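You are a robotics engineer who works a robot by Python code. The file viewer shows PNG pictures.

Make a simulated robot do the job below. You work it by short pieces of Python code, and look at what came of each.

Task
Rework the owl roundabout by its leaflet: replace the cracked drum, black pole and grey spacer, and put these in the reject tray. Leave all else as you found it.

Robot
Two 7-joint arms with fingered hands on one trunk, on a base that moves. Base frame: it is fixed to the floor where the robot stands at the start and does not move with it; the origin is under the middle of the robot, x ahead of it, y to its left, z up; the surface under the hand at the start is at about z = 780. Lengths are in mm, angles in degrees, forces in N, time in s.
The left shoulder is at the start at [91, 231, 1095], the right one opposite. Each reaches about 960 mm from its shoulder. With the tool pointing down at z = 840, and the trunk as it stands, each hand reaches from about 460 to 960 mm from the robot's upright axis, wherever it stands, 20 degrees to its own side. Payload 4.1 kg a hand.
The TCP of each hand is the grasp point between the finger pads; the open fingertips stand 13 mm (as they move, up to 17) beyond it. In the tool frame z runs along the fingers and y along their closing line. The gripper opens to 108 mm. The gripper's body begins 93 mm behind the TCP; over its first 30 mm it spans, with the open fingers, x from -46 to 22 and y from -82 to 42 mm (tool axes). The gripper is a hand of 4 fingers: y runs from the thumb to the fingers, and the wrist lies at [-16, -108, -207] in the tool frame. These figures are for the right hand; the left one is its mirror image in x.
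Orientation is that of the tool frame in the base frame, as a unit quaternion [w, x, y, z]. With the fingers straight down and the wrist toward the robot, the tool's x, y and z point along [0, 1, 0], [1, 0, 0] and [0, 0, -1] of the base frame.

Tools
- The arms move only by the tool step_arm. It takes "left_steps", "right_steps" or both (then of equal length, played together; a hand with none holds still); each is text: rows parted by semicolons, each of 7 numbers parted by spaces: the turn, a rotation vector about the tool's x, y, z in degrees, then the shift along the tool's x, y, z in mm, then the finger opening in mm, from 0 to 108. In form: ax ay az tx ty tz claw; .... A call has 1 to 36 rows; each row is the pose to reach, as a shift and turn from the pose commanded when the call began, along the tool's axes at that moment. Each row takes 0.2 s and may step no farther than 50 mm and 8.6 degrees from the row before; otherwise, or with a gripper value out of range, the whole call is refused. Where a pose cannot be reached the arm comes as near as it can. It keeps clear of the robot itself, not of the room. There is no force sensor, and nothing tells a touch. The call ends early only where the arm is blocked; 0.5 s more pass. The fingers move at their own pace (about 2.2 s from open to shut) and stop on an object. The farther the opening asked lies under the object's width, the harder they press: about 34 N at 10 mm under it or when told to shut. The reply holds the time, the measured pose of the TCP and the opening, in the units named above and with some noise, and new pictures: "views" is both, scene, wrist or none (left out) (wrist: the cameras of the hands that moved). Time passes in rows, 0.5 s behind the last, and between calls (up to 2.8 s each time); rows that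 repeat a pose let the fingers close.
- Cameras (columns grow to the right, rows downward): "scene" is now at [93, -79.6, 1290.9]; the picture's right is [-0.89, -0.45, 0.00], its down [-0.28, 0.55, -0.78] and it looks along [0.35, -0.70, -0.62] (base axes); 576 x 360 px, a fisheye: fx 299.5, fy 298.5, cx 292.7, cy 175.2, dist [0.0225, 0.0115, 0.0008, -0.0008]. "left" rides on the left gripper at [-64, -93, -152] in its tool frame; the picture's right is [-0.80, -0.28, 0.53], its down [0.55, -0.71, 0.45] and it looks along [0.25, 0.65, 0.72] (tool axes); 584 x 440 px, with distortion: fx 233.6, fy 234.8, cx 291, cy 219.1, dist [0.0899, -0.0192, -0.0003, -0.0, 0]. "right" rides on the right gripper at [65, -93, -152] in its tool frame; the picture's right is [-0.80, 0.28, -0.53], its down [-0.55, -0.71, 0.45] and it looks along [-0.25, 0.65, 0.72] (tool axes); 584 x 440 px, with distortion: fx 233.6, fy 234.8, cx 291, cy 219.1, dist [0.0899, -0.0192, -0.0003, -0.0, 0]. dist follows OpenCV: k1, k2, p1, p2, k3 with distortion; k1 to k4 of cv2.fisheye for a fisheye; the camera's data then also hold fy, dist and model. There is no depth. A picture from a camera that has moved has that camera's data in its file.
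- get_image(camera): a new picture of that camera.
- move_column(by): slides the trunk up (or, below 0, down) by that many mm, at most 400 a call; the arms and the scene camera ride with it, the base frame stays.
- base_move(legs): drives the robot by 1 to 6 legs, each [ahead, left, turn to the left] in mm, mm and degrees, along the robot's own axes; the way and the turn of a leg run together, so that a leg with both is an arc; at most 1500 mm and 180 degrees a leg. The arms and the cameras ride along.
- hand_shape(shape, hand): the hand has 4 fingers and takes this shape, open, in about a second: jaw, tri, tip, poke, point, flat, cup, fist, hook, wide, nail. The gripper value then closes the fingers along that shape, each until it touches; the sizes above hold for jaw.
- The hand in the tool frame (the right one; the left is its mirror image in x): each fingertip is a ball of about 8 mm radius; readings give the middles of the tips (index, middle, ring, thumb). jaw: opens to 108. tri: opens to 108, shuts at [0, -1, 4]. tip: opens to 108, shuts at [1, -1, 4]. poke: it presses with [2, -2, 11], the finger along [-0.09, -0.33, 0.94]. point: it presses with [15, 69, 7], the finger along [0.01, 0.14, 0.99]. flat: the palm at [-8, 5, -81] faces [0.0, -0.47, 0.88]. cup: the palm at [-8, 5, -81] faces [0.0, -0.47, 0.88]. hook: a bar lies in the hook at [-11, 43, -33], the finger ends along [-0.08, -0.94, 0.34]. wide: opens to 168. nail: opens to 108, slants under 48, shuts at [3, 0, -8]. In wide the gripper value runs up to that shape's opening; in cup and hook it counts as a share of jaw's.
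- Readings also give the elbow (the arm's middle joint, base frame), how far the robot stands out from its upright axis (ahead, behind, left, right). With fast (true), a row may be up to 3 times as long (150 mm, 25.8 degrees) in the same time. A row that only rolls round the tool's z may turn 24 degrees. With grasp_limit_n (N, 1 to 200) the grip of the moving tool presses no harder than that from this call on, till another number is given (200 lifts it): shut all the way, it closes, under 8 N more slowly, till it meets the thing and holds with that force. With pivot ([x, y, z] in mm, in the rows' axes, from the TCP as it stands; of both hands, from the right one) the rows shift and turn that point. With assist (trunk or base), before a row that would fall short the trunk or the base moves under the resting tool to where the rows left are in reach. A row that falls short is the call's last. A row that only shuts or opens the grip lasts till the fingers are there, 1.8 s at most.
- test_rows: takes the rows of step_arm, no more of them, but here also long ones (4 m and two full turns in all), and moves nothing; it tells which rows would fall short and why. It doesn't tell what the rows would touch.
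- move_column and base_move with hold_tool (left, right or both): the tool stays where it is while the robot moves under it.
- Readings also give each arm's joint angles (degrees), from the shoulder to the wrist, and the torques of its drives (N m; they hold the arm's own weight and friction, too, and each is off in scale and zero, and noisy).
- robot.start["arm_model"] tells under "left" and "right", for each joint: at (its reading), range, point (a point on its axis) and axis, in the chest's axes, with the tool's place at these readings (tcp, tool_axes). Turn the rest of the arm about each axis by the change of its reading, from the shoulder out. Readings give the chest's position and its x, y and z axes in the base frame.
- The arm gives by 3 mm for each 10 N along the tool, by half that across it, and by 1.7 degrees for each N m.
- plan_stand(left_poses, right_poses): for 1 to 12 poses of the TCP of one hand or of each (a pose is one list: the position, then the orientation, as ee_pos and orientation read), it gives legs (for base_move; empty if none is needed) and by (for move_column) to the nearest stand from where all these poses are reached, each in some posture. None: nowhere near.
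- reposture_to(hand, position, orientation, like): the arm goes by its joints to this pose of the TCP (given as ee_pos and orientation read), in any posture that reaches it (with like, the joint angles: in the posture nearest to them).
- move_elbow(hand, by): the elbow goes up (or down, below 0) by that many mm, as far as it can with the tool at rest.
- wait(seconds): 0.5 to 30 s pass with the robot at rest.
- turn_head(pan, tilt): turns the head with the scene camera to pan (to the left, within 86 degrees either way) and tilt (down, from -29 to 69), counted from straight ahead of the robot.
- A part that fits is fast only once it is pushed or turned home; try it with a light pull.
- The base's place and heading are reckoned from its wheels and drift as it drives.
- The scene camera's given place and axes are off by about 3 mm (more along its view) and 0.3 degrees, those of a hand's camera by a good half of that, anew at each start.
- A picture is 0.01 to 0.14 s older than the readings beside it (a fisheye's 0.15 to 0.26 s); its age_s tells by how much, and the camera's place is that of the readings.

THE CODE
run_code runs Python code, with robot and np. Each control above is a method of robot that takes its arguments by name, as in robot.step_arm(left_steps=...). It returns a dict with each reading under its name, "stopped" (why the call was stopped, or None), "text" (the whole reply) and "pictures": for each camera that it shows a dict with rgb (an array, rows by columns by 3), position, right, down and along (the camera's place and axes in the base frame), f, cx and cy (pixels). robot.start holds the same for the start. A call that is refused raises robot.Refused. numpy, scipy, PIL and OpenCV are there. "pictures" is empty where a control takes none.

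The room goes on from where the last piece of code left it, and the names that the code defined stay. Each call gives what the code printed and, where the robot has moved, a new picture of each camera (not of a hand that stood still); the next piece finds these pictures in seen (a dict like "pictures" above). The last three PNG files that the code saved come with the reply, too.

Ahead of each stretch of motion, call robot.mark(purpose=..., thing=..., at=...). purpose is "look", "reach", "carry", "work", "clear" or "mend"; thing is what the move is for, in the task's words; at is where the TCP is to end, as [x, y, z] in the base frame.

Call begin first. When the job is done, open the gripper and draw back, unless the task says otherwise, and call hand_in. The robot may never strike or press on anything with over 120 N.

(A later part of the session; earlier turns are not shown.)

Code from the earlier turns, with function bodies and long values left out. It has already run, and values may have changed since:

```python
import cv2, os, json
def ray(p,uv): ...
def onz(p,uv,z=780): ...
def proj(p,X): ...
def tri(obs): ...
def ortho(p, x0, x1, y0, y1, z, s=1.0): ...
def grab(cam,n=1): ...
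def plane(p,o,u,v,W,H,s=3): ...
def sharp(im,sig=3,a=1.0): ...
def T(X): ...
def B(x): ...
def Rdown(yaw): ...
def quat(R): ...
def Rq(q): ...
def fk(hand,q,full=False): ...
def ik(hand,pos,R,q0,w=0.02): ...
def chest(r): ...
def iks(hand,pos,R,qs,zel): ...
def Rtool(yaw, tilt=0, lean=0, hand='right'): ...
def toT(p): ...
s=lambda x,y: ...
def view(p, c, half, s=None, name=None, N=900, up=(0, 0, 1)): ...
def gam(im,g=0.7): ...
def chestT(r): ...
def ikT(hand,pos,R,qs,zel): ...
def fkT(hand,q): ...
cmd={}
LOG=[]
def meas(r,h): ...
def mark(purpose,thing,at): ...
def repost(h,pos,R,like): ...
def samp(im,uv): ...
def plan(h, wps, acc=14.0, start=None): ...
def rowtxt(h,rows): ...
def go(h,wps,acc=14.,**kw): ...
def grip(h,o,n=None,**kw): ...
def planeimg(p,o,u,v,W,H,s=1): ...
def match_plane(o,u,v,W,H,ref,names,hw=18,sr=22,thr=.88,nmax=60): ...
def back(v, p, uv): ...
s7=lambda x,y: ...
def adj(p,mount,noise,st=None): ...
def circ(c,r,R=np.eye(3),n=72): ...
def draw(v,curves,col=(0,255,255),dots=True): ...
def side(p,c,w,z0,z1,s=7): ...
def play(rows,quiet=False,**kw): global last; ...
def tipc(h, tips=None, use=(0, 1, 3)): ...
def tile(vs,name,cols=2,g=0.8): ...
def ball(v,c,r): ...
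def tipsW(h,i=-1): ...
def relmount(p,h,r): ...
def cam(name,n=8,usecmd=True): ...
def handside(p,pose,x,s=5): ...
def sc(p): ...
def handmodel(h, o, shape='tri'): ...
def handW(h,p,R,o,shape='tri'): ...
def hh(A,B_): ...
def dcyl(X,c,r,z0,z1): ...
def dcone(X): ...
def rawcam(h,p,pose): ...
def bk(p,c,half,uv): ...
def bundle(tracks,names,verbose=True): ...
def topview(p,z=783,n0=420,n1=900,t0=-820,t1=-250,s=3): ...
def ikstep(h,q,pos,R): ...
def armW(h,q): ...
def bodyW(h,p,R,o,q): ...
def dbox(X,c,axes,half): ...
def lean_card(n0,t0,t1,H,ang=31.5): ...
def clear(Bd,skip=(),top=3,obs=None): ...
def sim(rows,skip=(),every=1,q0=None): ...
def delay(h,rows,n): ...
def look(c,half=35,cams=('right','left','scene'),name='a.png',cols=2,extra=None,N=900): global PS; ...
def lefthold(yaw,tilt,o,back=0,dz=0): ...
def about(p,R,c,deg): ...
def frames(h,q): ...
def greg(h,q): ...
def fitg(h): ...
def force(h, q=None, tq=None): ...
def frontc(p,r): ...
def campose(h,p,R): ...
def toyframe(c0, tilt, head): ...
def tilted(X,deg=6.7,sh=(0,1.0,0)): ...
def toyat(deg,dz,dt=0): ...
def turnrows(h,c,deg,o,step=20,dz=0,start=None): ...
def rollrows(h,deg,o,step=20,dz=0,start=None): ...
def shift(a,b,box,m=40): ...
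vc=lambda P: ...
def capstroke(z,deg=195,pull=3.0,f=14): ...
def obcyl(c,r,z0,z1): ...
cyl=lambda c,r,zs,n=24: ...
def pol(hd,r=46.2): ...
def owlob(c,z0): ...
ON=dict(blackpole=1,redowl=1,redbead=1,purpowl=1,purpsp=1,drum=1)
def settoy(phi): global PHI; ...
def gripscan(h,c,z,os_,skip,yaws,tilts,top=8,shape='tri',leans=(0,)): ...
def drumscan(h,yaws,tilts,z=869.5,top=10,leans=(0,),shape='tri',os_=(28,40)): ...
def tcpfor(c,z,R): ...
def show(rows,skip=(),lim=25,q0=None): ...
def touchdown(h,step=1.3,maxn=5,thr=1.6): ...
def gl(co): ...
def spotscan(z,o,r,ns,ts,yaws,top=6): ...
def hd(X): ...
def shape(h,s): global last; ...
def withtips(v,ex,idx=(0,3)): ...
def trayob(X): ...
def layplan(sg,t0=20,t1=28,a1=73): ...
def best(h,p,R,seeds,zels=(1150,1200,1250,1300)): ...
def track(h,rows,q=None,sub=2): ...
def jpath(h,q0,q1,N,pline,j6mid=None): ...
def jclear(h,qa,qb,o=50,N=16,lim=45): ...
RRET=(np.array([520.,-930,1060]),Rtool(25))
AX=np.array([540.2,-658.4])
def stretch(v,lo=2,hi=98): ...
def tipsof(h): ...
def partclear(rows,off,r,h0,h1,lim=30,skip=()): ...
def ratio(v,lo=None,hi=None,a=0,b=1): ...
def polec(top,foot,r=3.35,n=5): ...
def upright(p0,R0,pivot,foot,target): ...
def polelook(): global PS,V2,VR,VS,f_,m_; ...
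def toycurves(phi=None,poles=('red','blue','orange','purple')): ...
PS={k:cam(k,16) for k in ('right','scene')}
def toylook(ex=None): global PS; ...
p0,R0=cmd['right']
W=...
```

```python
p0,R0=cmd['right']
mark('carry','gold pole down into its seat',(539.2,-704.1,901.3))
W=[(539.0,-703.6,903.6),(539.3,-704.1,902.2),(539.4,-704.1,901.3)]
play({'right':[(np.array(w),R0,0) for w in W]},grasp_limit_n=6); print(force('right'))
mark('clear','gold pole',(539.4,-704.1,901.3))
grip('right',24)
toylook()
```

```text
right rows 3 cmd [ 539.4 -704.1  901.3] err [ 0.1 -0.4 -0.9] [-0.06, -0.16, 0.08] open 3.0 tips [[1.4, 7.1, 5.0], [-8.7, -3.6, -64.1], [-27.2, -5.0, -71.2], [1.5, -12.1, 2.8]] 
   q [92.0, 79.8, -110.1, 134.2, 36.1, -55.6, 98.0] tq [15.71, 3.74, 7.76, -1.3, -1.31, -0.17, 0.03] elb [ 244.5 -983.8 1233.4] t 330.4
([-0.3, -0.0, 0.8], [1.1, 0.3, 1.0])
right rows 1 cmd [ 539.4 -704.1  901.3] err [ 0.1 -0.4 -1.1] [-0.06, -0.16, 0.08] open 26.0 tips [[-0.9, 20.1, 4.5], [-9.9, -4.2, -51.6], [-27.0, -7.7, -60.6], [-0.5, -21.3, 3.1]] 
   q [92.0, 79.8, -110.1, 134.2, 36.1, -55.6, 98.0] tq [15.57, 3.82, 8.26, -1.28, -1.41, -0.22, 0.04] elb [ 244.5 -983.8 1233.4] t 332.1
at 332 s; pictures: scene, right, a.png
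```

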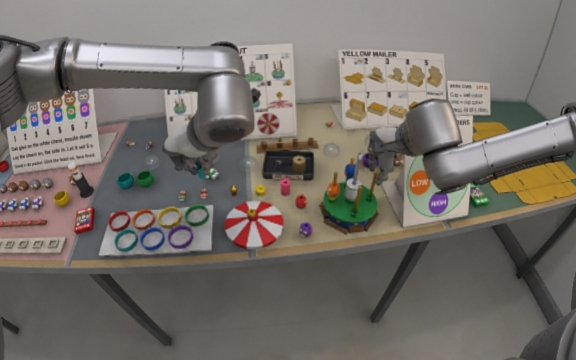

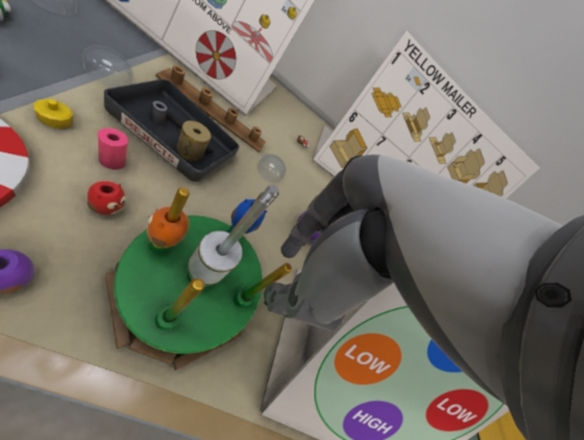

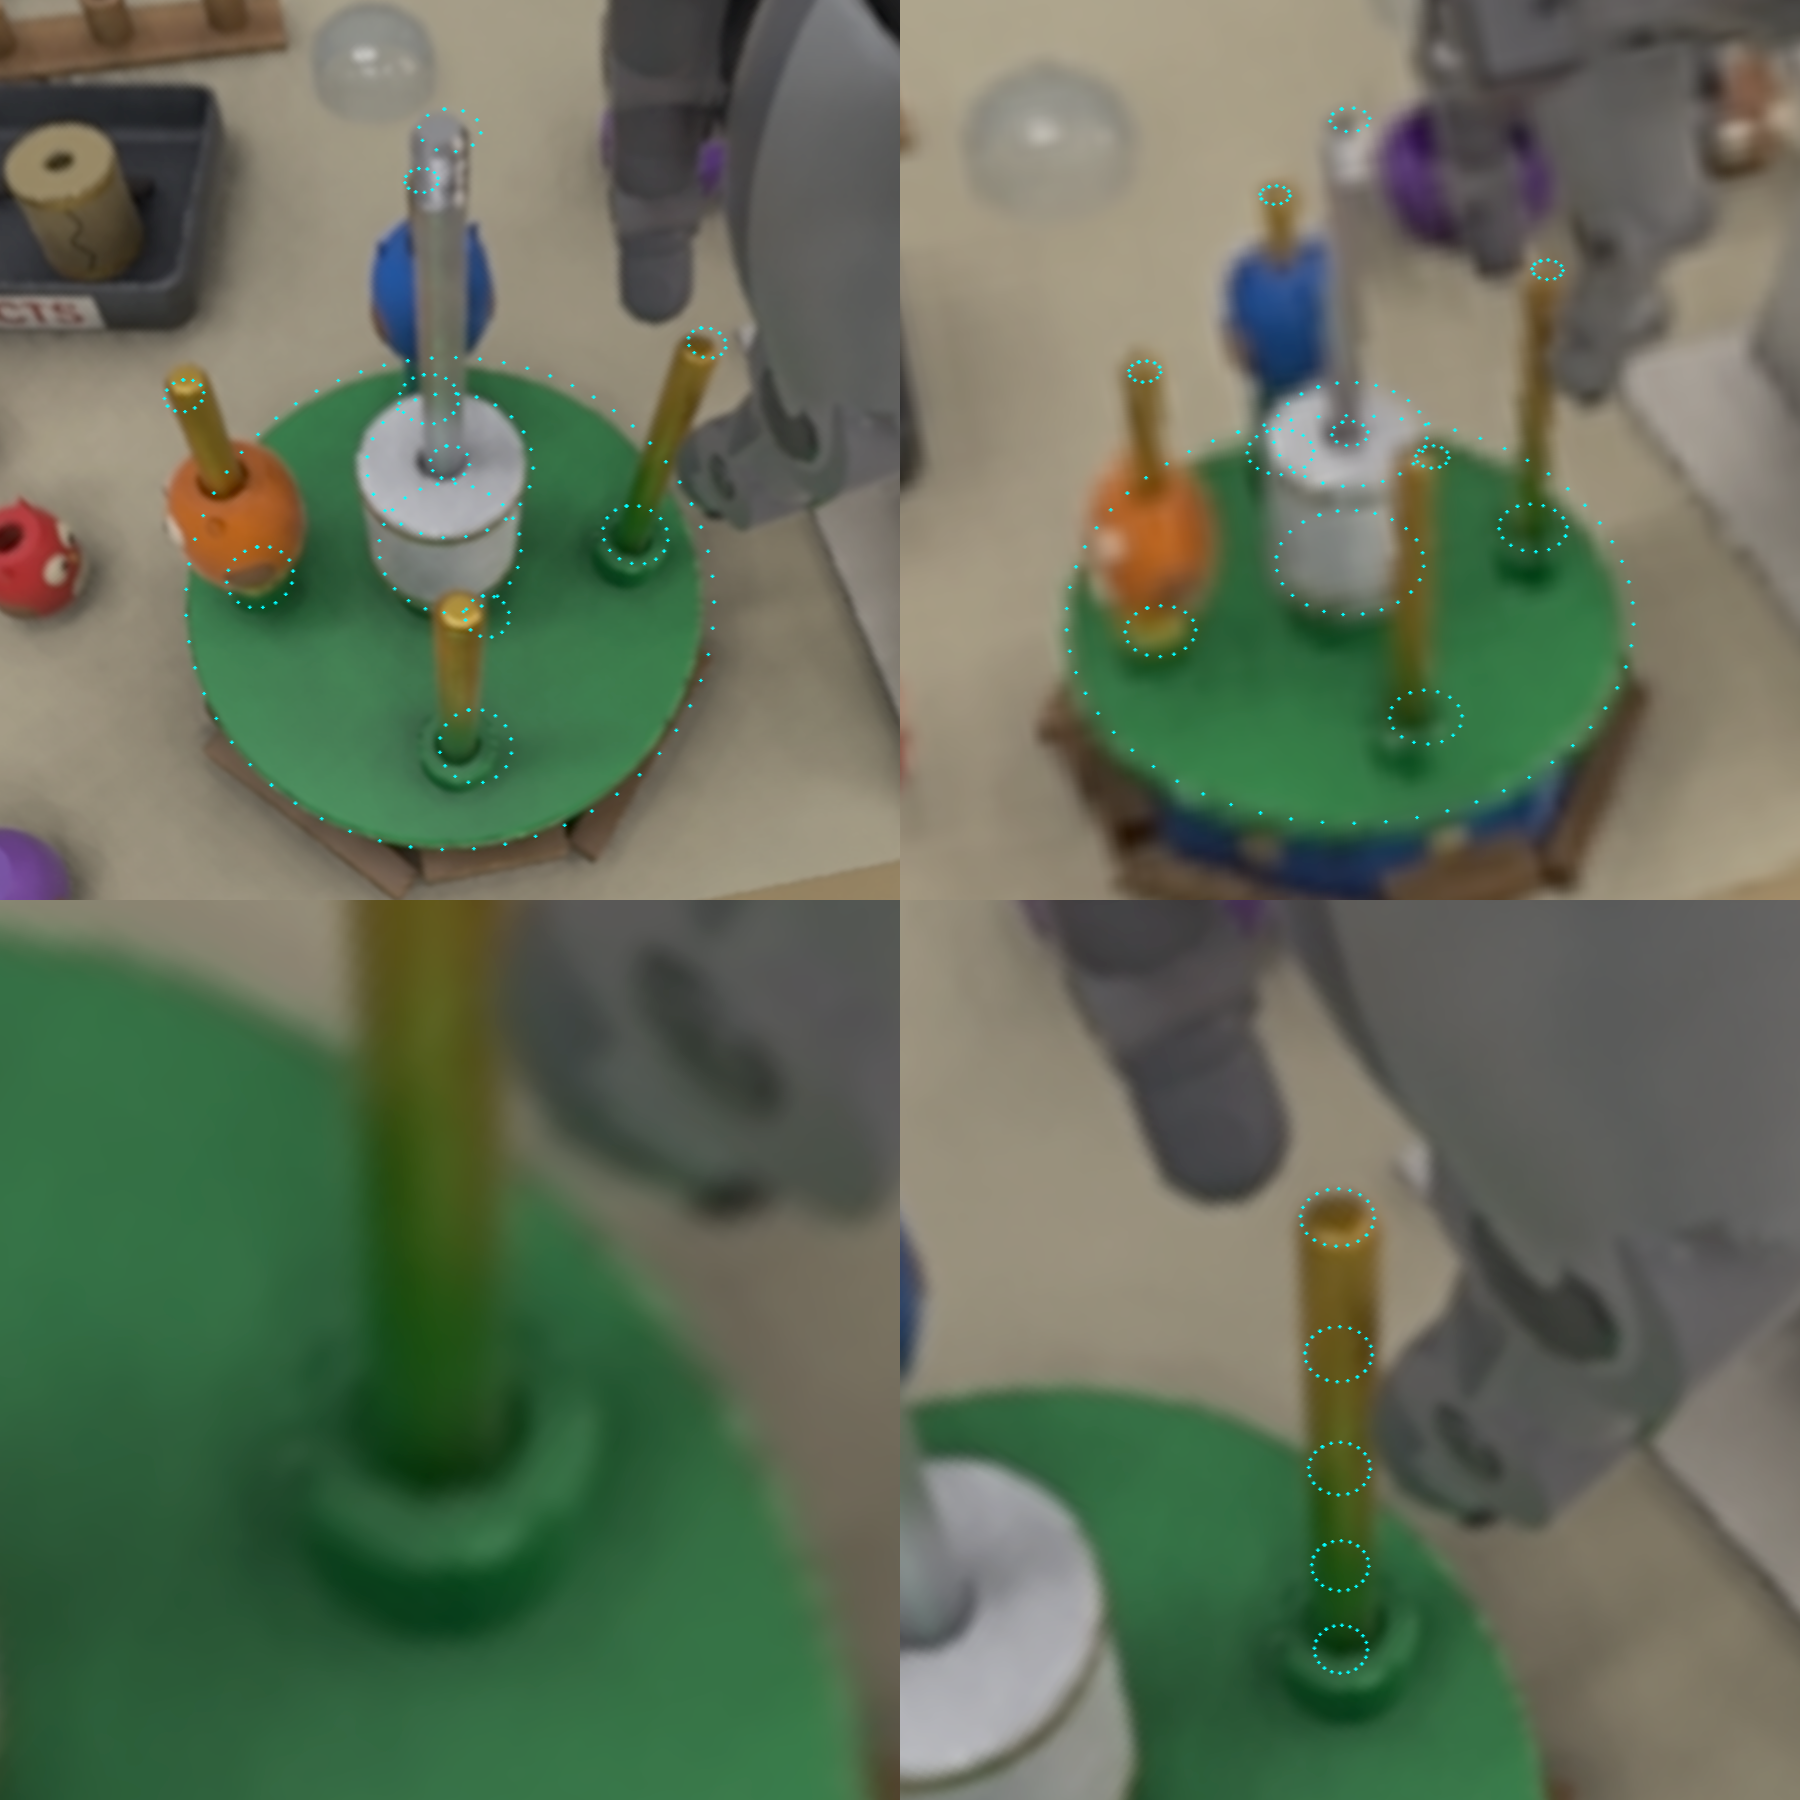

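```python
PA={k:v for k,v in PS.items()}
vr=view(PS['right'],np.r_[AX,880],90); vsn=view(PS['scene'],np.r_[AX,870],100)
for k,a,b in (('red',(698,349),(644,272)),('orange',(186,380),(243,361)),('purple',(460,608),(514,457)),('axle',(440,131),(446,124))):
    X,e=tri([(vr,a),(vsn,b)]); z=908 if k!='axle' else 961
    print(k,X,e,onz(vr,a,z),onz(vsn,b,z))
ON['blackpole']=1; settoy(262.8)
PP=pol(172.8); print(PP,RRET[0])
c,r_,zt=tipc('left'); print(c,r_,zt)
SPO=np.array([c[0],c[1],zt])   # spacer axis at tip height, from the TCP
hov=np.r_[PP,908+21.3+9]-SPO
pr=cmd['right'][0]
rr=plan('right',[dict(p=pr+[0,0,135],v=35,b=45),dict(p=RRET[0],R=RRET[1],v=45)])
ll=delay('left',plan('left',[dict(p=(505,-540,hov[2]+8),v=35,b=50),dict(p=hov+[0,10,2],v=22,b=8),dict(p=hov,v=6)],acc=10),5)
q=show({'right':rr,'left':ll}); partclear(ll,SPO[:2],8,SPO[2]-21.3,0)
print(robot.test_rows(left_steps=rowtxt('left',ll))['text'][:600])
```

```text
red [ 534.9 -702.   909.8] [[1.8, 0.1], [-1.4, 0.2]] [ 536.2 -702.6  908. ] [ 536.8 -703.5  908. ]
orange [ 545.6 -613.   908.6] [[0.3, 0.4], [-0.3, -0.3]] [ 546.1 -612.8  908. ] [ 546.1 -613.2  908. ]
purple [ 496.  -652.1  907.7] [[1.9, 0.9], [-1.5, -0.3]] [ 496.  -651.8  908. ] [ 495.4 -652.2  908. ]
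axle [ 539.6 -657.2  961. ] [[0.9, 2.9], [-0.8, -1.6]] [ 540.2 -657.1  961. ] [ 539.1 -657.1  961. ]
[ 494.4 -652.6] [ 520. -930. 1060.]
[0.7 0.3] 5.376769008425603 -3.859040431393828
rows 19 arm-arm (121.8, 'j6', 'camera', 18)
  right [('t_pole_red', 2.4, 'thumbtip', 0), ] q [ 112.4  105.1 -105.9  110.2  110.5  -52.    -2.6] elb [   87.6 -1031.7  1264.3]
  left [('t_pole_purple', 21.7, 'thumbtip', 17), ('axle', 21.8, 'indextip', 18), ] q [ 111.5   -4.7  -85.5   58.3 -102.8  107.8  -35.6] elb [ 362.8 -411.9 1211.9]
[('t_pole_purple', 0.0)]
left hand would fall short: row 15, 16, 17, 18, 19 (row 15: the arm would meet the other arm; short by 27.0 mm and 0.0 degrees; the last pose is in reach with the trunk moved by -150.0 mm; with assist the robot looks for a place from which the rows are in reach)
left fingertips at the last pose, as now bent (base frame): [[361.0, -741.0, 941.0], [348.0, -728.0, 937.0], [309.0, -722.0, 1005.0], [340.0, -751.0, 938.0]]
at 332 s; pictures: scene
```

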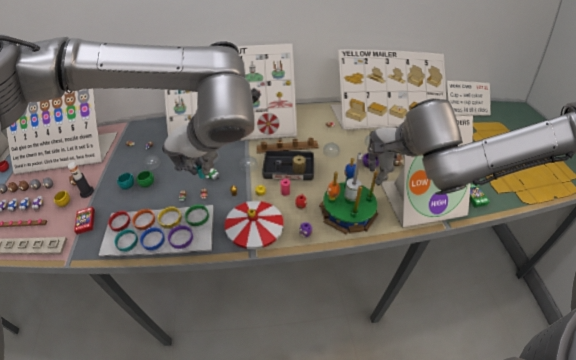

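```python
PP=np.array([495.6,-652.2]); hov=np.r_[PP,908+21.3+9]-SPO
ll=delay('left',plan('left',[dict(p=(505,-540,hov[2]+8),v=35,b=50),dict(p=hov+[0,10,2],v=22,b=8),dict(p=hov,v=6)],acc=10),5)
N=max(len(ll),len(rr)); rr2=rr+[rr[-1]]*(N-len(rr)); ll2=ll+[ll[-1]]*(N-len(ll))
t=robot.test_rows(left_steps=rowtxt('left',ll2),right_steps=rowtxt('right',rr2))['text']; print(t[:600])
if 'fall short' not in t:
    mark('carry','teal spacer to the purple owl\'s pole',hov)
    play({'right':rr2,'left':ll2})
    PS={k:cam(k,16) for k in ('right','left','scene')}
    tile([view(PS[k],np.r_[PP,920],35) for k in ('right','left','scene')]+[view(PS['right'],np.r_[AX,880],100)],'a.png')
```

```text
every row is in reach
left fingertips at the last pose, as now bent (base frame): [[363.0, -741.0, 941.0], [349.0, -728.0, 937.0], [311.0, -722.0, 1005.0], [341.0, -751.0, 938.0]]
right fingertips at the last pose, as now bent (base frame): [[335.0, -1013.0, 1056.0], [314.0, -1028.0, 1112.0], [314.0, -1046.0, 1120.0], [295.0, -1024.0, 1057.0]]
right rows 19 cmd [ 520. -930. 1060.] err [ 0.1 -0.7  1.2] [0.1, -0.05, 0.07] open 26.0 tips [[-0.9, 20.1, 4.5], [-10.3, -3.8, -51.3], [-27.0, -7.7, -60.6], [-0.5, -21.3, 3.1]] 
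   q [110.2, 105.2, -103.3, 110.6, 110.1, -52.3, -2.1] tq [11.06, -3.25, 9.52, -4.09, -1.02, 0.61, -0.02] elb [   80.8 -1032.7  1264.1] t 336.4
left rows 19 cmd [ 494.9 -652.5  942.2] err [ 1.4 -0.2  0.4] [0.16, 0.21, -0.12] open 6.0 tips [[-10.0, 9.1, 4.1], [9.4, 10.2, 4.5], [26.8, -4.5, -71.5], [0.2, -13.2, 3.9]] 
   q [116.9, -4.5, -94.3, 58.1, -92.6, 100.9, -35.1] tq [19.21, 11.76, 5.24, -4.3, -0.06, 0.67, 0.2] elb [ 348.6 -416.8 1240.9] t 336.4
at 336 s; pictures: scene, right, left, a.png
```

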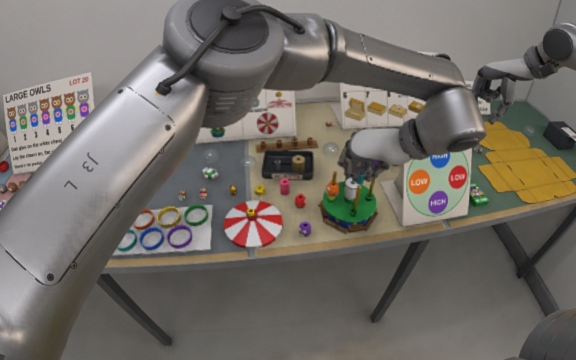

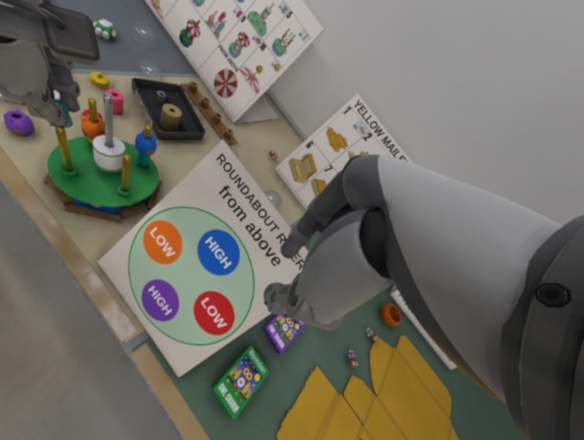

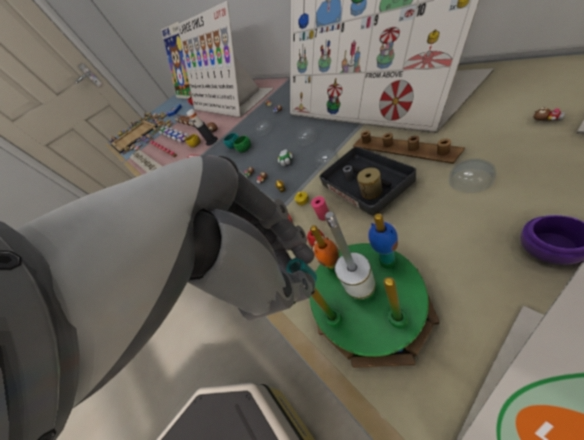

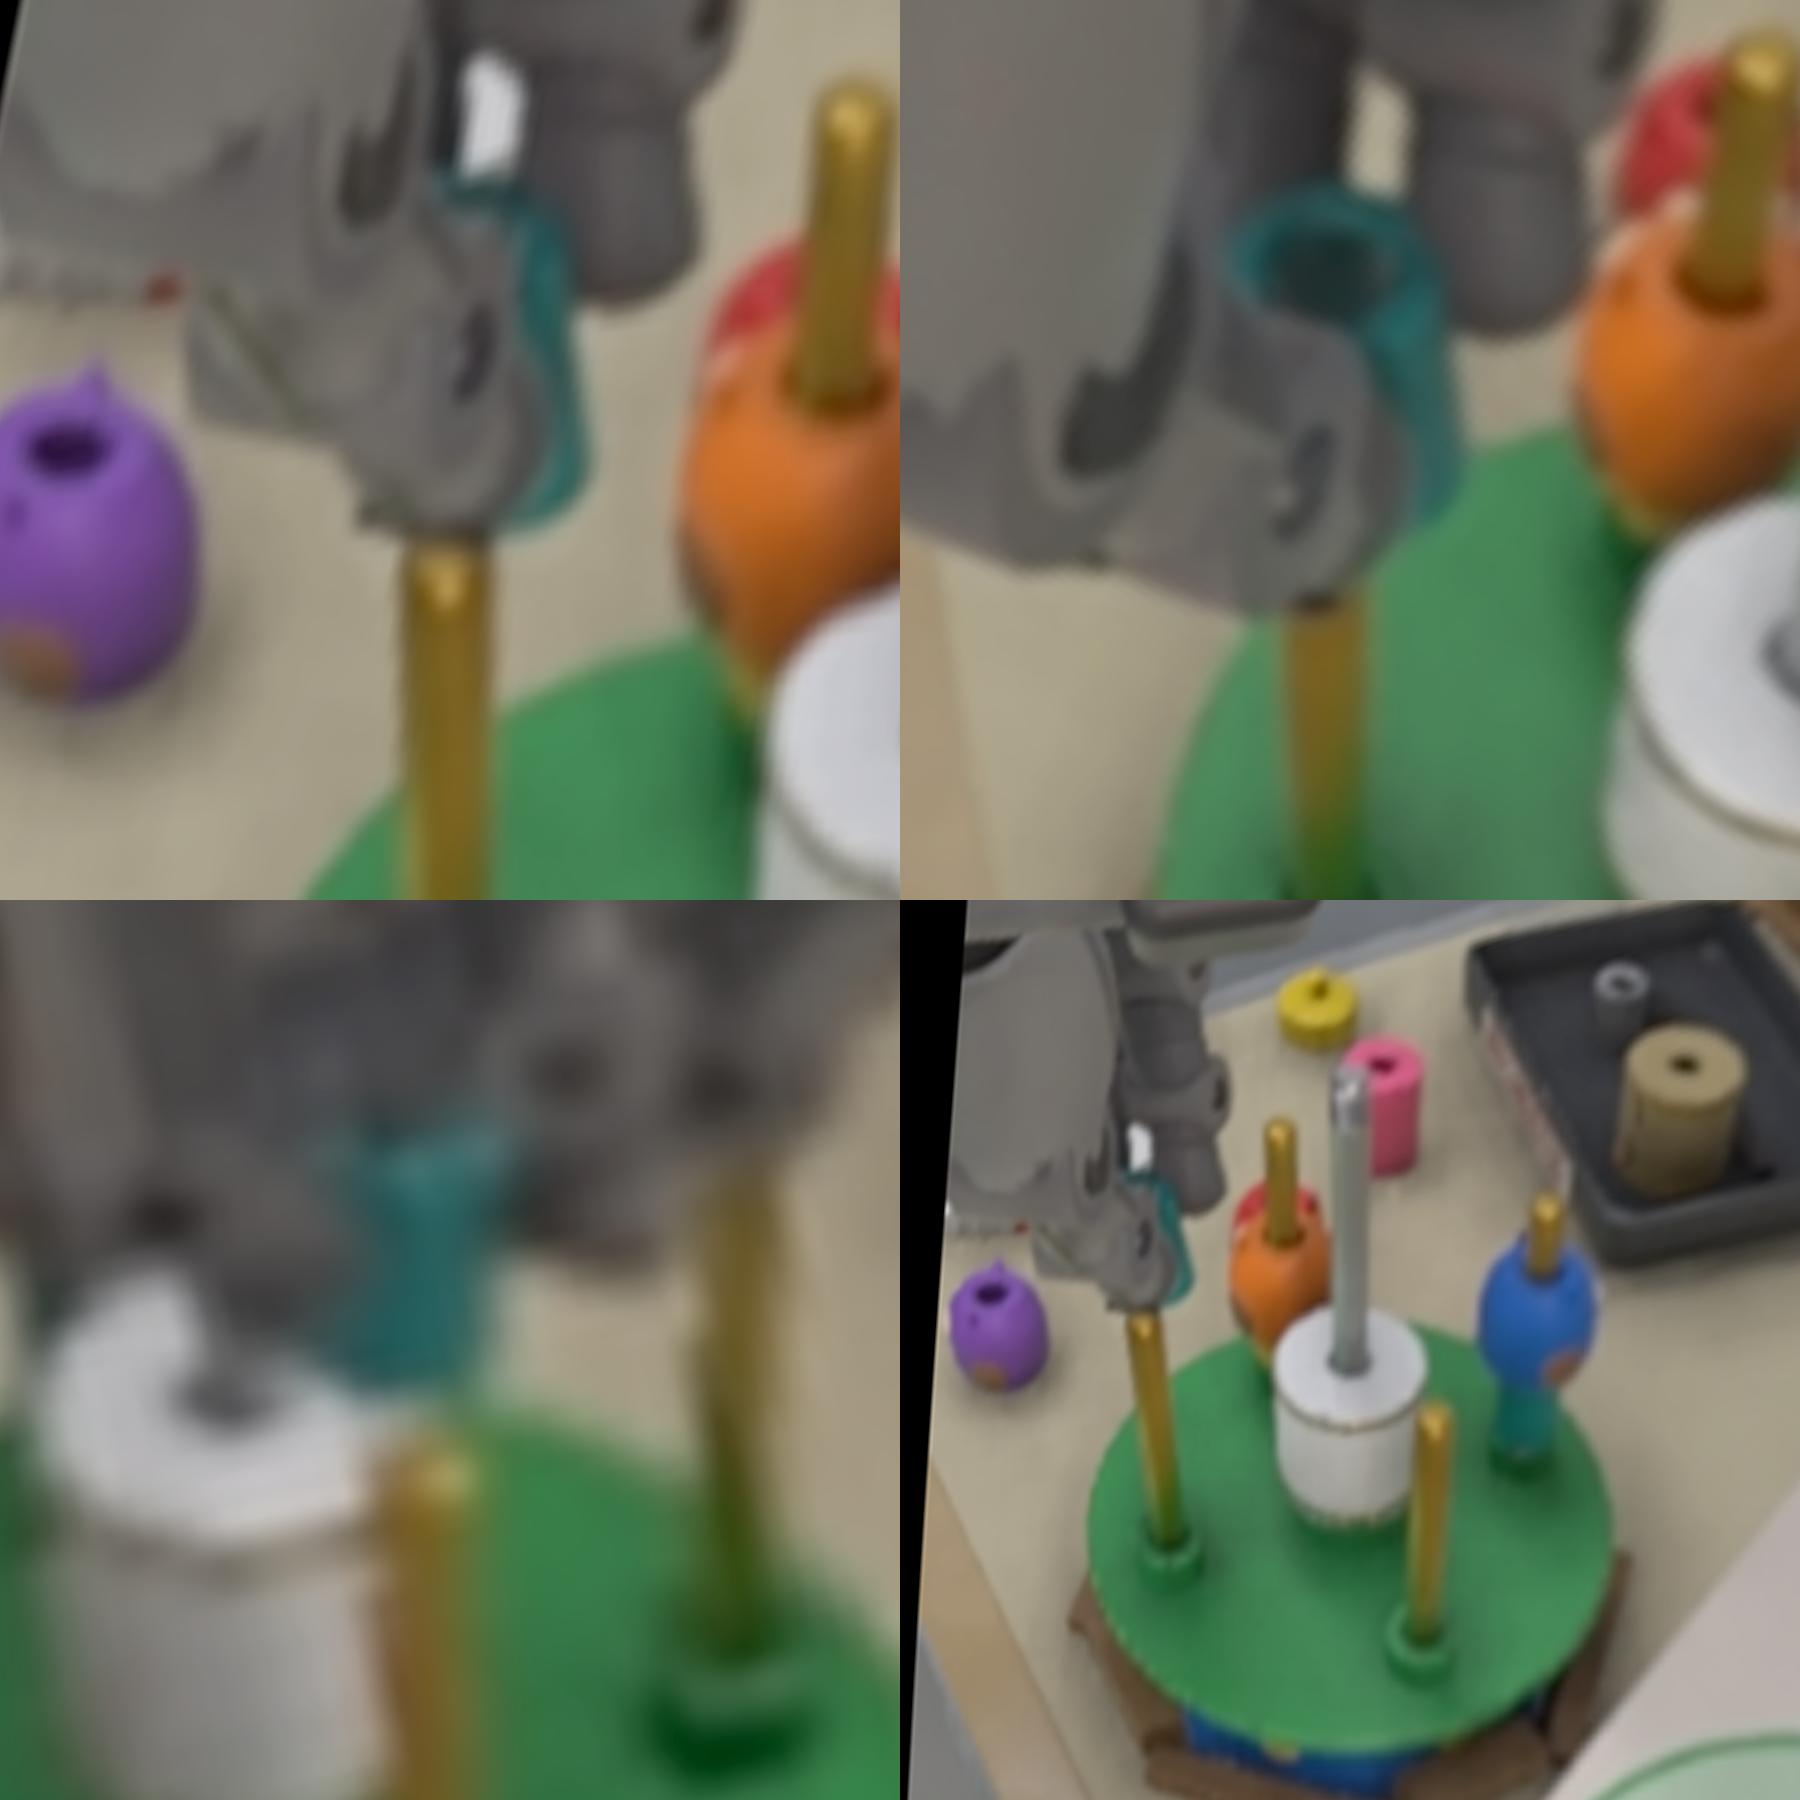

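```python
from scipy.optimize import least_squares
VV={k:view(PS[k],np.r_[PP,920],35) for k in ('right','left','scene')}
def tcyl(top,bot,r,n=24,us=(0,1)):
    a=(top-bot)/np.linalg.norm(top-bot); e1=np.cross(a,[0,1,0]); e1/=np.linalg.norm(e1); e2=np.cross(a,e1); th=np.linspace(0,2*np.pi,n,endpoint=False)
    return [top+(bot-top)*u+r*(np.cos(th)[:,None]*e1+np.sin(th)[:,None]*e2) for u in us]
def silh(v,top,bot,r,uv):
    pts=proj(v,np.vstack(tcyl(top,bot,r,48))).astype(np.float32); hull=cv2.convexHull(pts)
    return [cv2.pointPolygonTest(hull,(float(a),float(b)),True) for a,b in uv]
def rimd(v,top,bot,r,uv,u=0):
    pts=proj(v,tcyl(top,bot,r,96,(u,))[0]).astype(np.float32)
    return [cv2.pointPolygonTest(pts,(float(a),float(b)),True) for a,b in uv]
E={'right':[(563,240),(574,330),(586,430),(590,480),(555,522),(515,540),(490,175),(540,200)],
   'left':[(330,255),(360,205),(425,178),(490,198),(535,270),(550,370),(565,460),(550,510)],
   'scene':[(515,270),(498,350),(485,450),(400,505),(450,492),(330,478)]}
def unp(x):
    top=x[:3]; d=np.array([x[3],x[4],-1.]); d/=np.linalg.norm(d); return top,top+d*27,x[5]
def res(x):
    top,bot,r=unp(x); o=[]
    for k,w in (('right',1),('left',1),('scene',.5)): o+=[w*d for d in silh(VV[k],top,bot,r,E[k])]
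    o+=rimd(VV['left'],top,bot,r,[(380,315),(440,345),(500,320)])
    return np.array(o)
s=least_squares(res,[*PP,944,0,0,7.5],diff_step=None,x_scale=[1,1,1,.05,.05,1],jac=lambda x:np.array([(res(x+d)-res(x-d))/(2*d.sum()) for d in np.diag([.1,.1,.1,.004,.004,.1])]).T)
top,bot,r=unp(s.x); print(top,bot,r,np.round(s.fun,0),np.degrees(s.x[3:5]))
tile([draw(VV[k],tcyl(top,bot,r)+tcyl(top,bot,4.5)+cyl(PP,3.5,[908,890,870],14)) for k in VV],'a.png')
```

```text
[ 495.4 -650.4  942.8] [ 499.6 -651.7  916.1] 7.102993503487199 [-23. -15.  -6. -10.  -9.  -9.  11.  -9. -14. -11.  -4.  12.  11.  18.  20.   6.   3.  10.  13.  11.  16.  -2.  11.  -5.  -1.] [ 8.9 -2.7]
at 336 s; pictures: a.png
```

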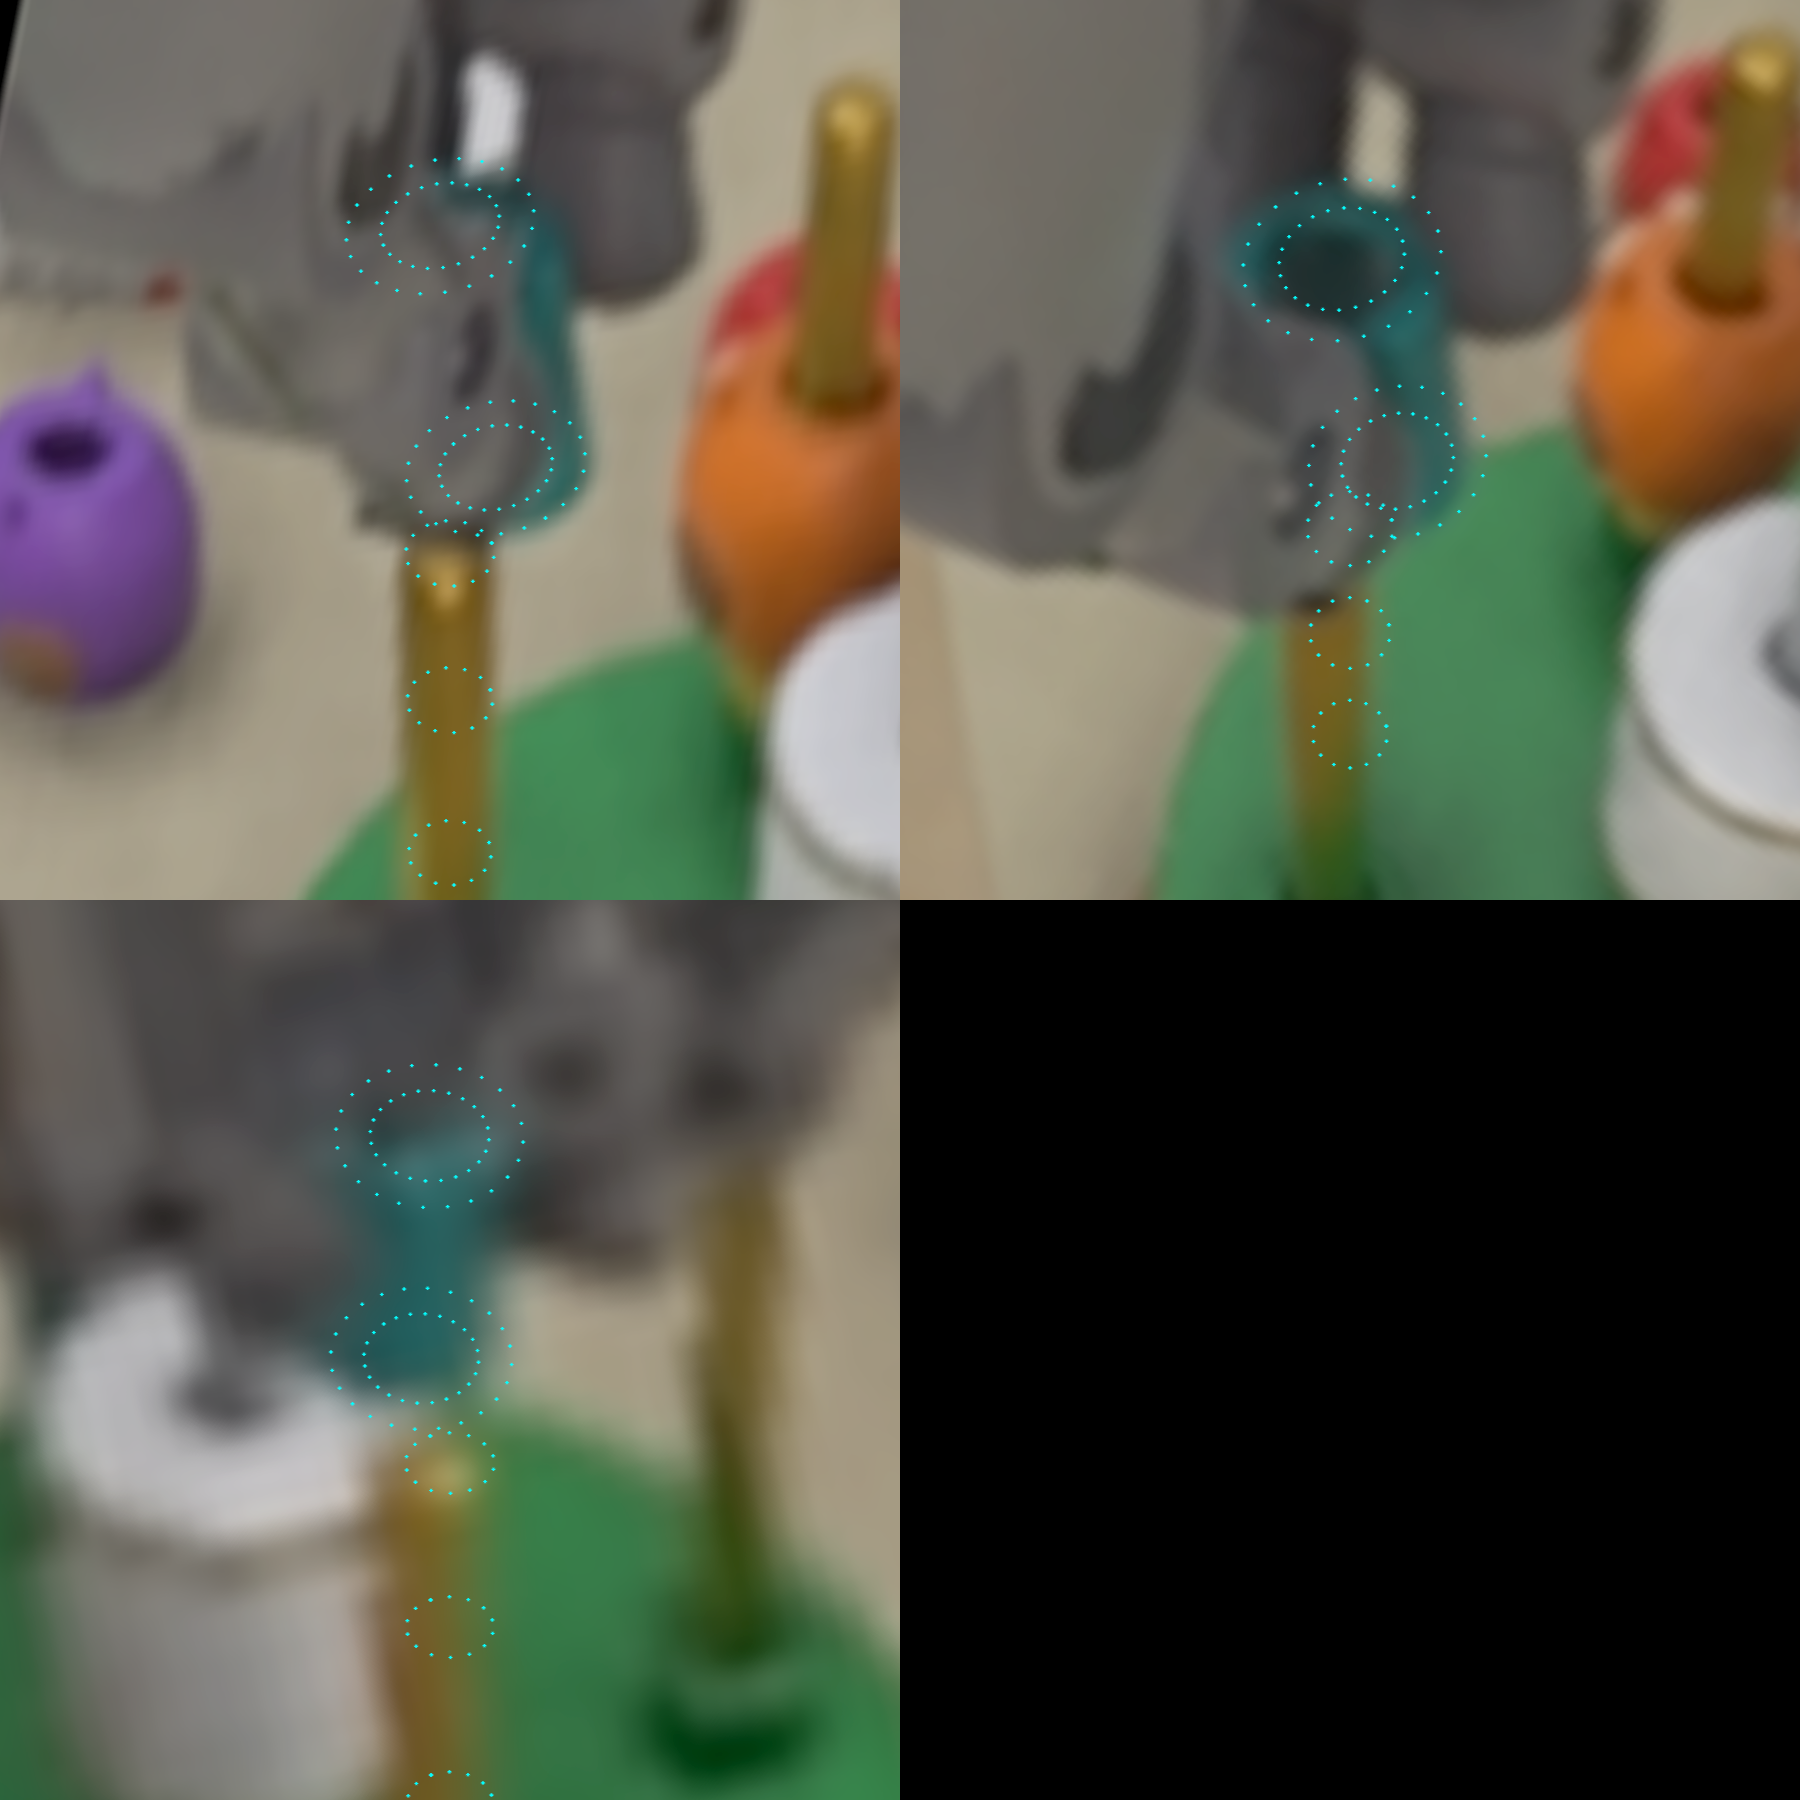

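```python
def shifted(v,du,dv):
    w=dict(v); w['cx']=v['cx']+du; w['cy']=v['cy']+dv; return w
V3={'right':shifted(VV['right'],-3,8),'left':shifted(VV['left'],-24,0),'scene':shifted(VV['scene'],-24,5)}
E['scene']=[(515,270),(500,350),(485,440),(400,505),(450,492),(325,470)]
def res(x):
    top,bot,r=unp(x); o=[]
    for k,w in (('right',1),('left',1),('scene',.6)): o+=[w*d for d in silh(V3[k],top,bot,r,E[k])]
    o+=rimd(V3['left'],top,bot,r,[(380,325),(440,350),(500,325)])
    return np.array(o)
s=least_squares(res,[*PP,944,0,0,7.5],x_scale=[1,1,1,.05,.05,1],jac=lambda x:np.array([(res(x+d)-res(x-d))/(2*d.sum()) for d in np.diag([.1,.1,.1,.004,.004,.1])]).T)
top,bot,r=unp(s.x); print(top,bot,r,np.round(s.fun,0),np.degrees(s.x[3:5]),cmd['left'][1][:,2], cmd['left'][0]+SPO)
tile([draw(V3[k],tcyl(top,bot,r)+tcyl(top,bot,4.5)+cyl(PP,3.5,[908,890,870],14)) for k in VV],'a.png')
```

```text
[ 496.2 -652.1  944.3] [ 499.9 -652.7  917.6] 7.066890672793345 [-10.  -6.  -0.  -2.  -1.  -3.   9.   2.  -7.  -8.  -5.   6.   3.   6.   5.  -3.  -3.   3.   7.   4.   7.  -0.  11.  -4.  -3.] [ 7.9 -1.2] [ 0.2 -0.  -1. ] [ 495.6 -652.2  938.3]
at 336 s; pictures: a.png
```

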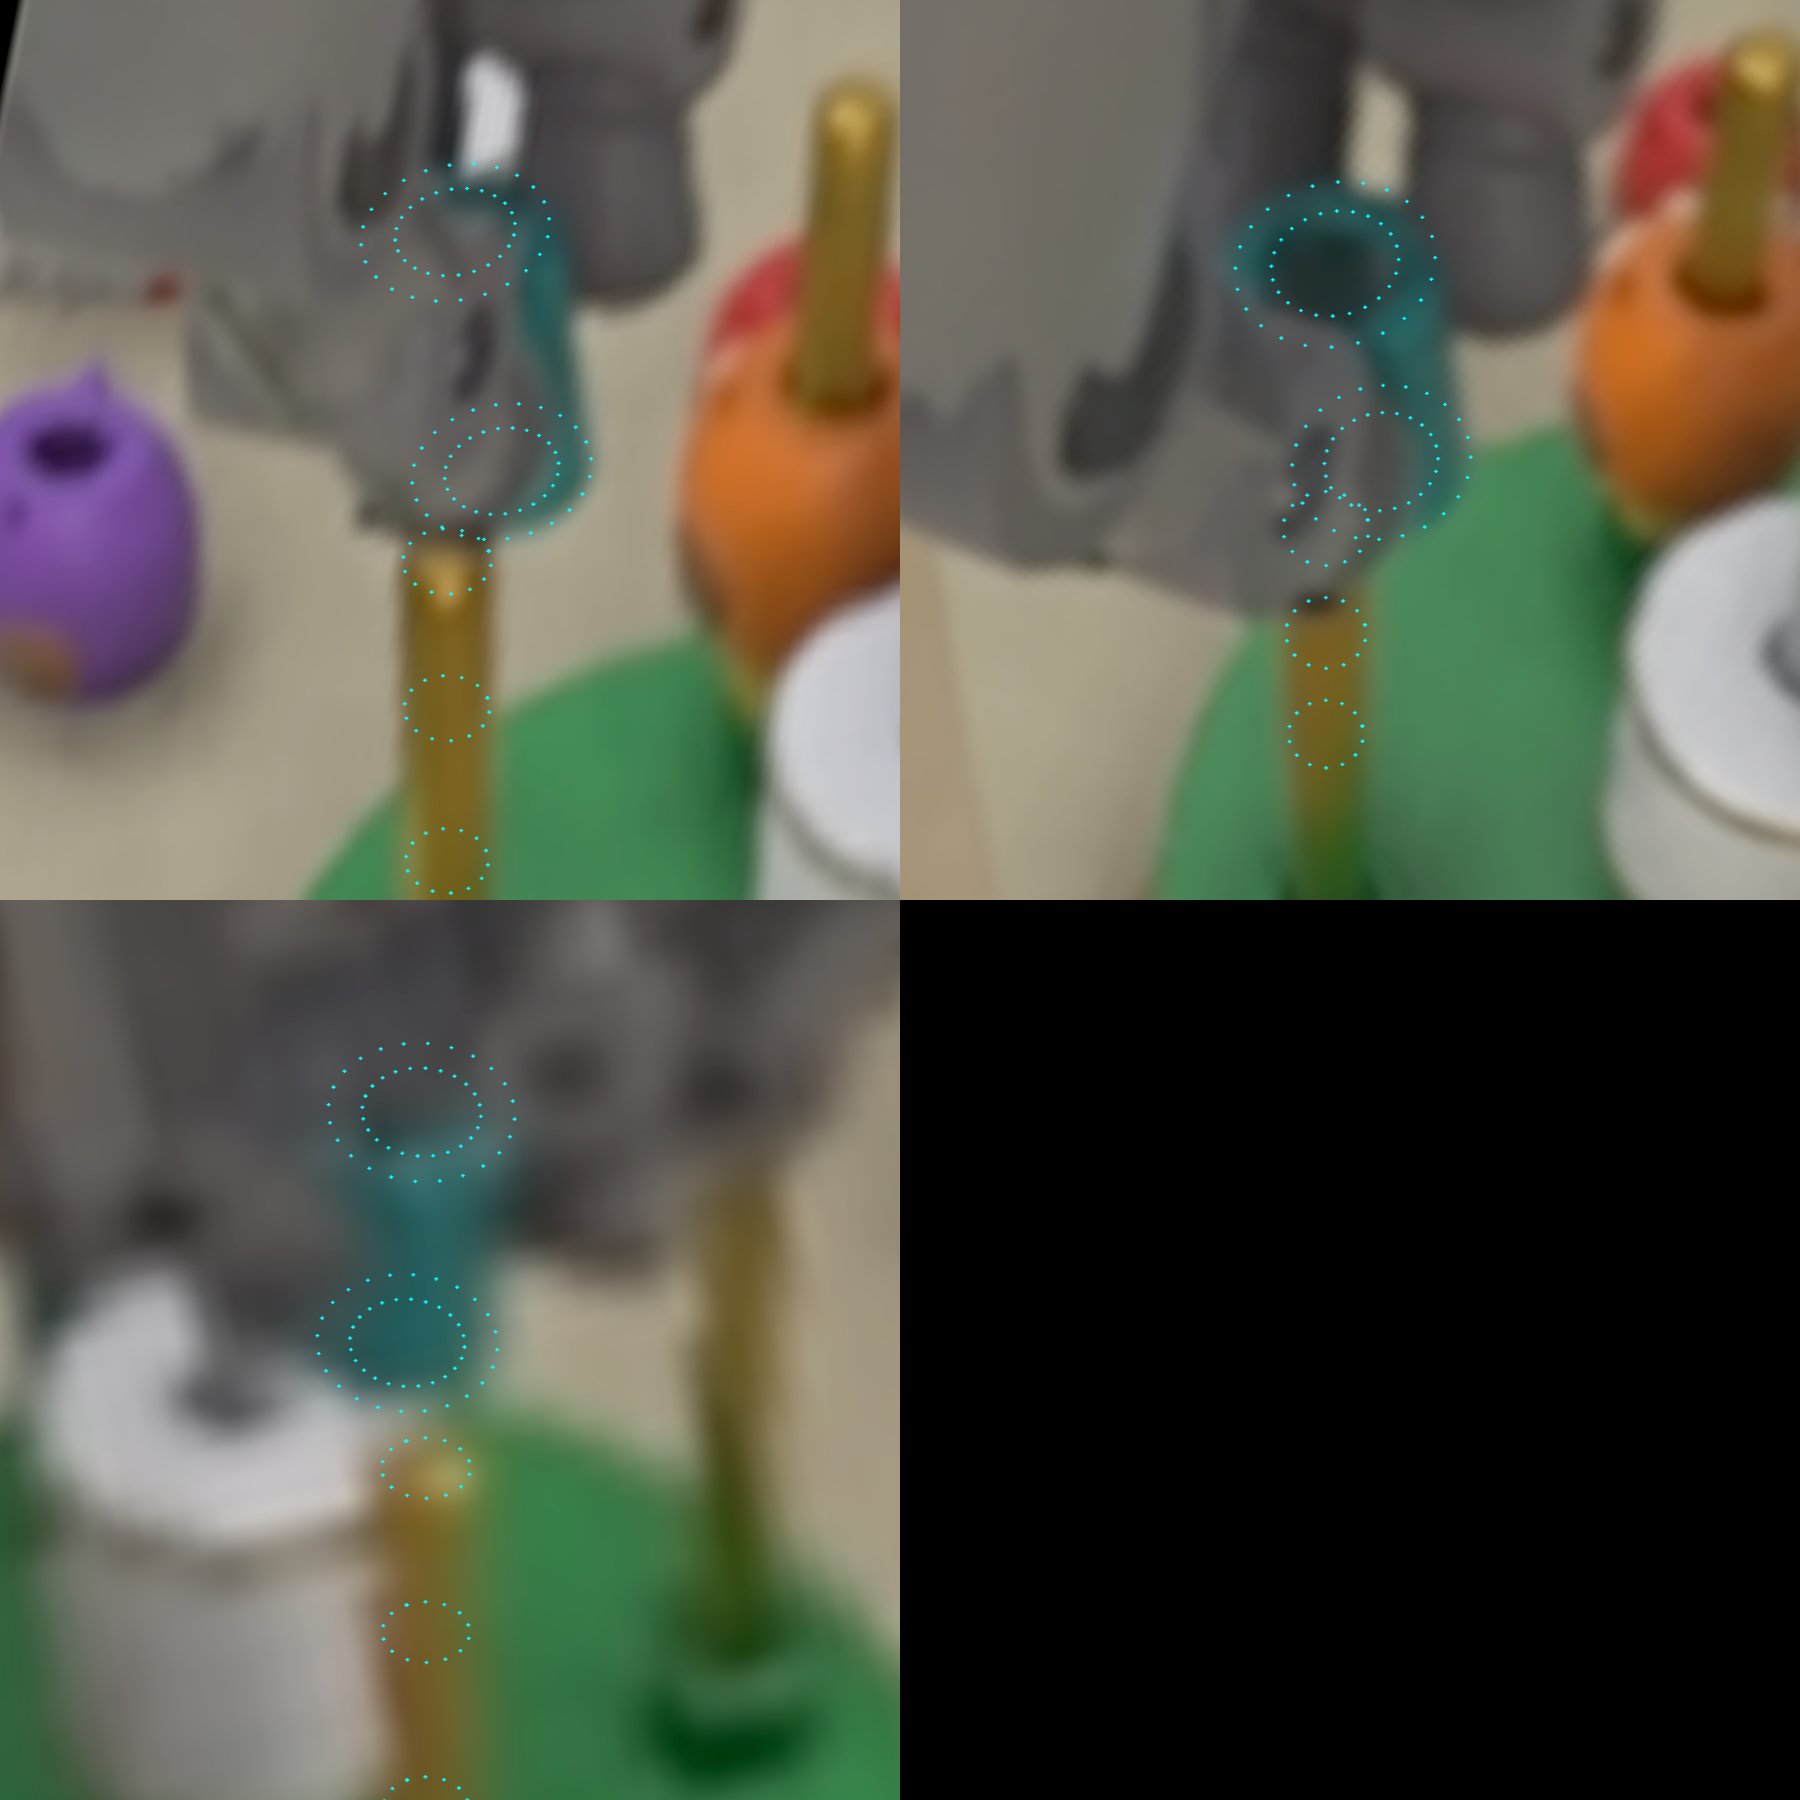

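```python
p0,R0=cmd['left']
topS=np.array([496.5,-652.0,944.3]); botS=np.array([499.9,-652.2,917.6])
STOP=R0.T@(topS-p0); SBOT=R0.T@(botS-p0)
p1,R1=upright(p0,R0,topS,botS,(*PP,911.5)); print(p1,R1[:,2])
ll=plan('left',[dict(p=p1,R=R1,v=12)],acc=8)
l3=plan('left',[dict(p=p1-[0,0,81],v=10)],start=(p1,R1))
q=show({'left':ll+l3},skip=('t_pole_purple',)); t=robot.test_rows(left_steps=rowtxt('left',ll+l3))['text']; print(t[:300])
if 'fall short' not in t:
    play({'left':ll})
    def splook():
        global PS,VV
        PS={k:cam(k,16) for k in ('right','left','scene')}; pp,RR=cmd['left']; top=pp+RR@STOP; bot=pp+RR@SBOT
        VV={k:view(PS[k],np.r_[PP,bot[2]+3],35) for k in PS}
        tile([VV[k] for k in VV]+[draw(VV[k],tcyl(top,bot,7.1)+cyl(PP,3.5,[908,890,870],14)) for k in VV],'a.png',3)
    splook()
```

```text
[ 493.8 -652.6  936.5] [ 0.1 -0.  -1. ]
rows 14 arm-arm (116.2, 'camera', 'index', 4)
  left [('t_drum', 7.9, 'index', 12), ('t_sock_purple', 13.9, 'thumbtip', 13), ('t_hub', 18.9, 'indextip', 13), ('t_owl_orange', 19.4, 'index', 13), ('axle', 20.7, 'index', 4), ('t_deck', 22.5, 'thumbtip', 13), ('t_pole_orange', 23.6, 'index', 11), ] q [108.4  -9.3 -97.4  51.1 -92.7  98.  -39.2] elb [ 357.5 -429.  1176.2]
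every row is in reach
left fingertips at the last pose, as now bent (base frame): [[361.0, -741.0, 853.0], [348.0, -728.0, 851.0], [318.0, -724.0, 923.0], [339.0, -751.0, 852.0]]
left rows 5 cmd [ 493.8 -652.6  936.5] err [ 1.9 -0.6 -1. ] [0.21, -0.14, -0.34] open 6.6 tips [[-10.0, 9.1, 4.1], [9.4, 10.2, 4.5], [26.8, -4.5, -71.5], [0.2, -13.2, 3.9]] 
   q [114.9, -4.9, -93.4, 53.8, -90.0, 102.1, -41.7] tq [20.11, 12.2, 4.62, -3.48, 0.07, 0.63, 0.2] elb [ 350.7 -417.7 1232. ] t 337.9
at 338 s; pictures: scene, left, a.png
```

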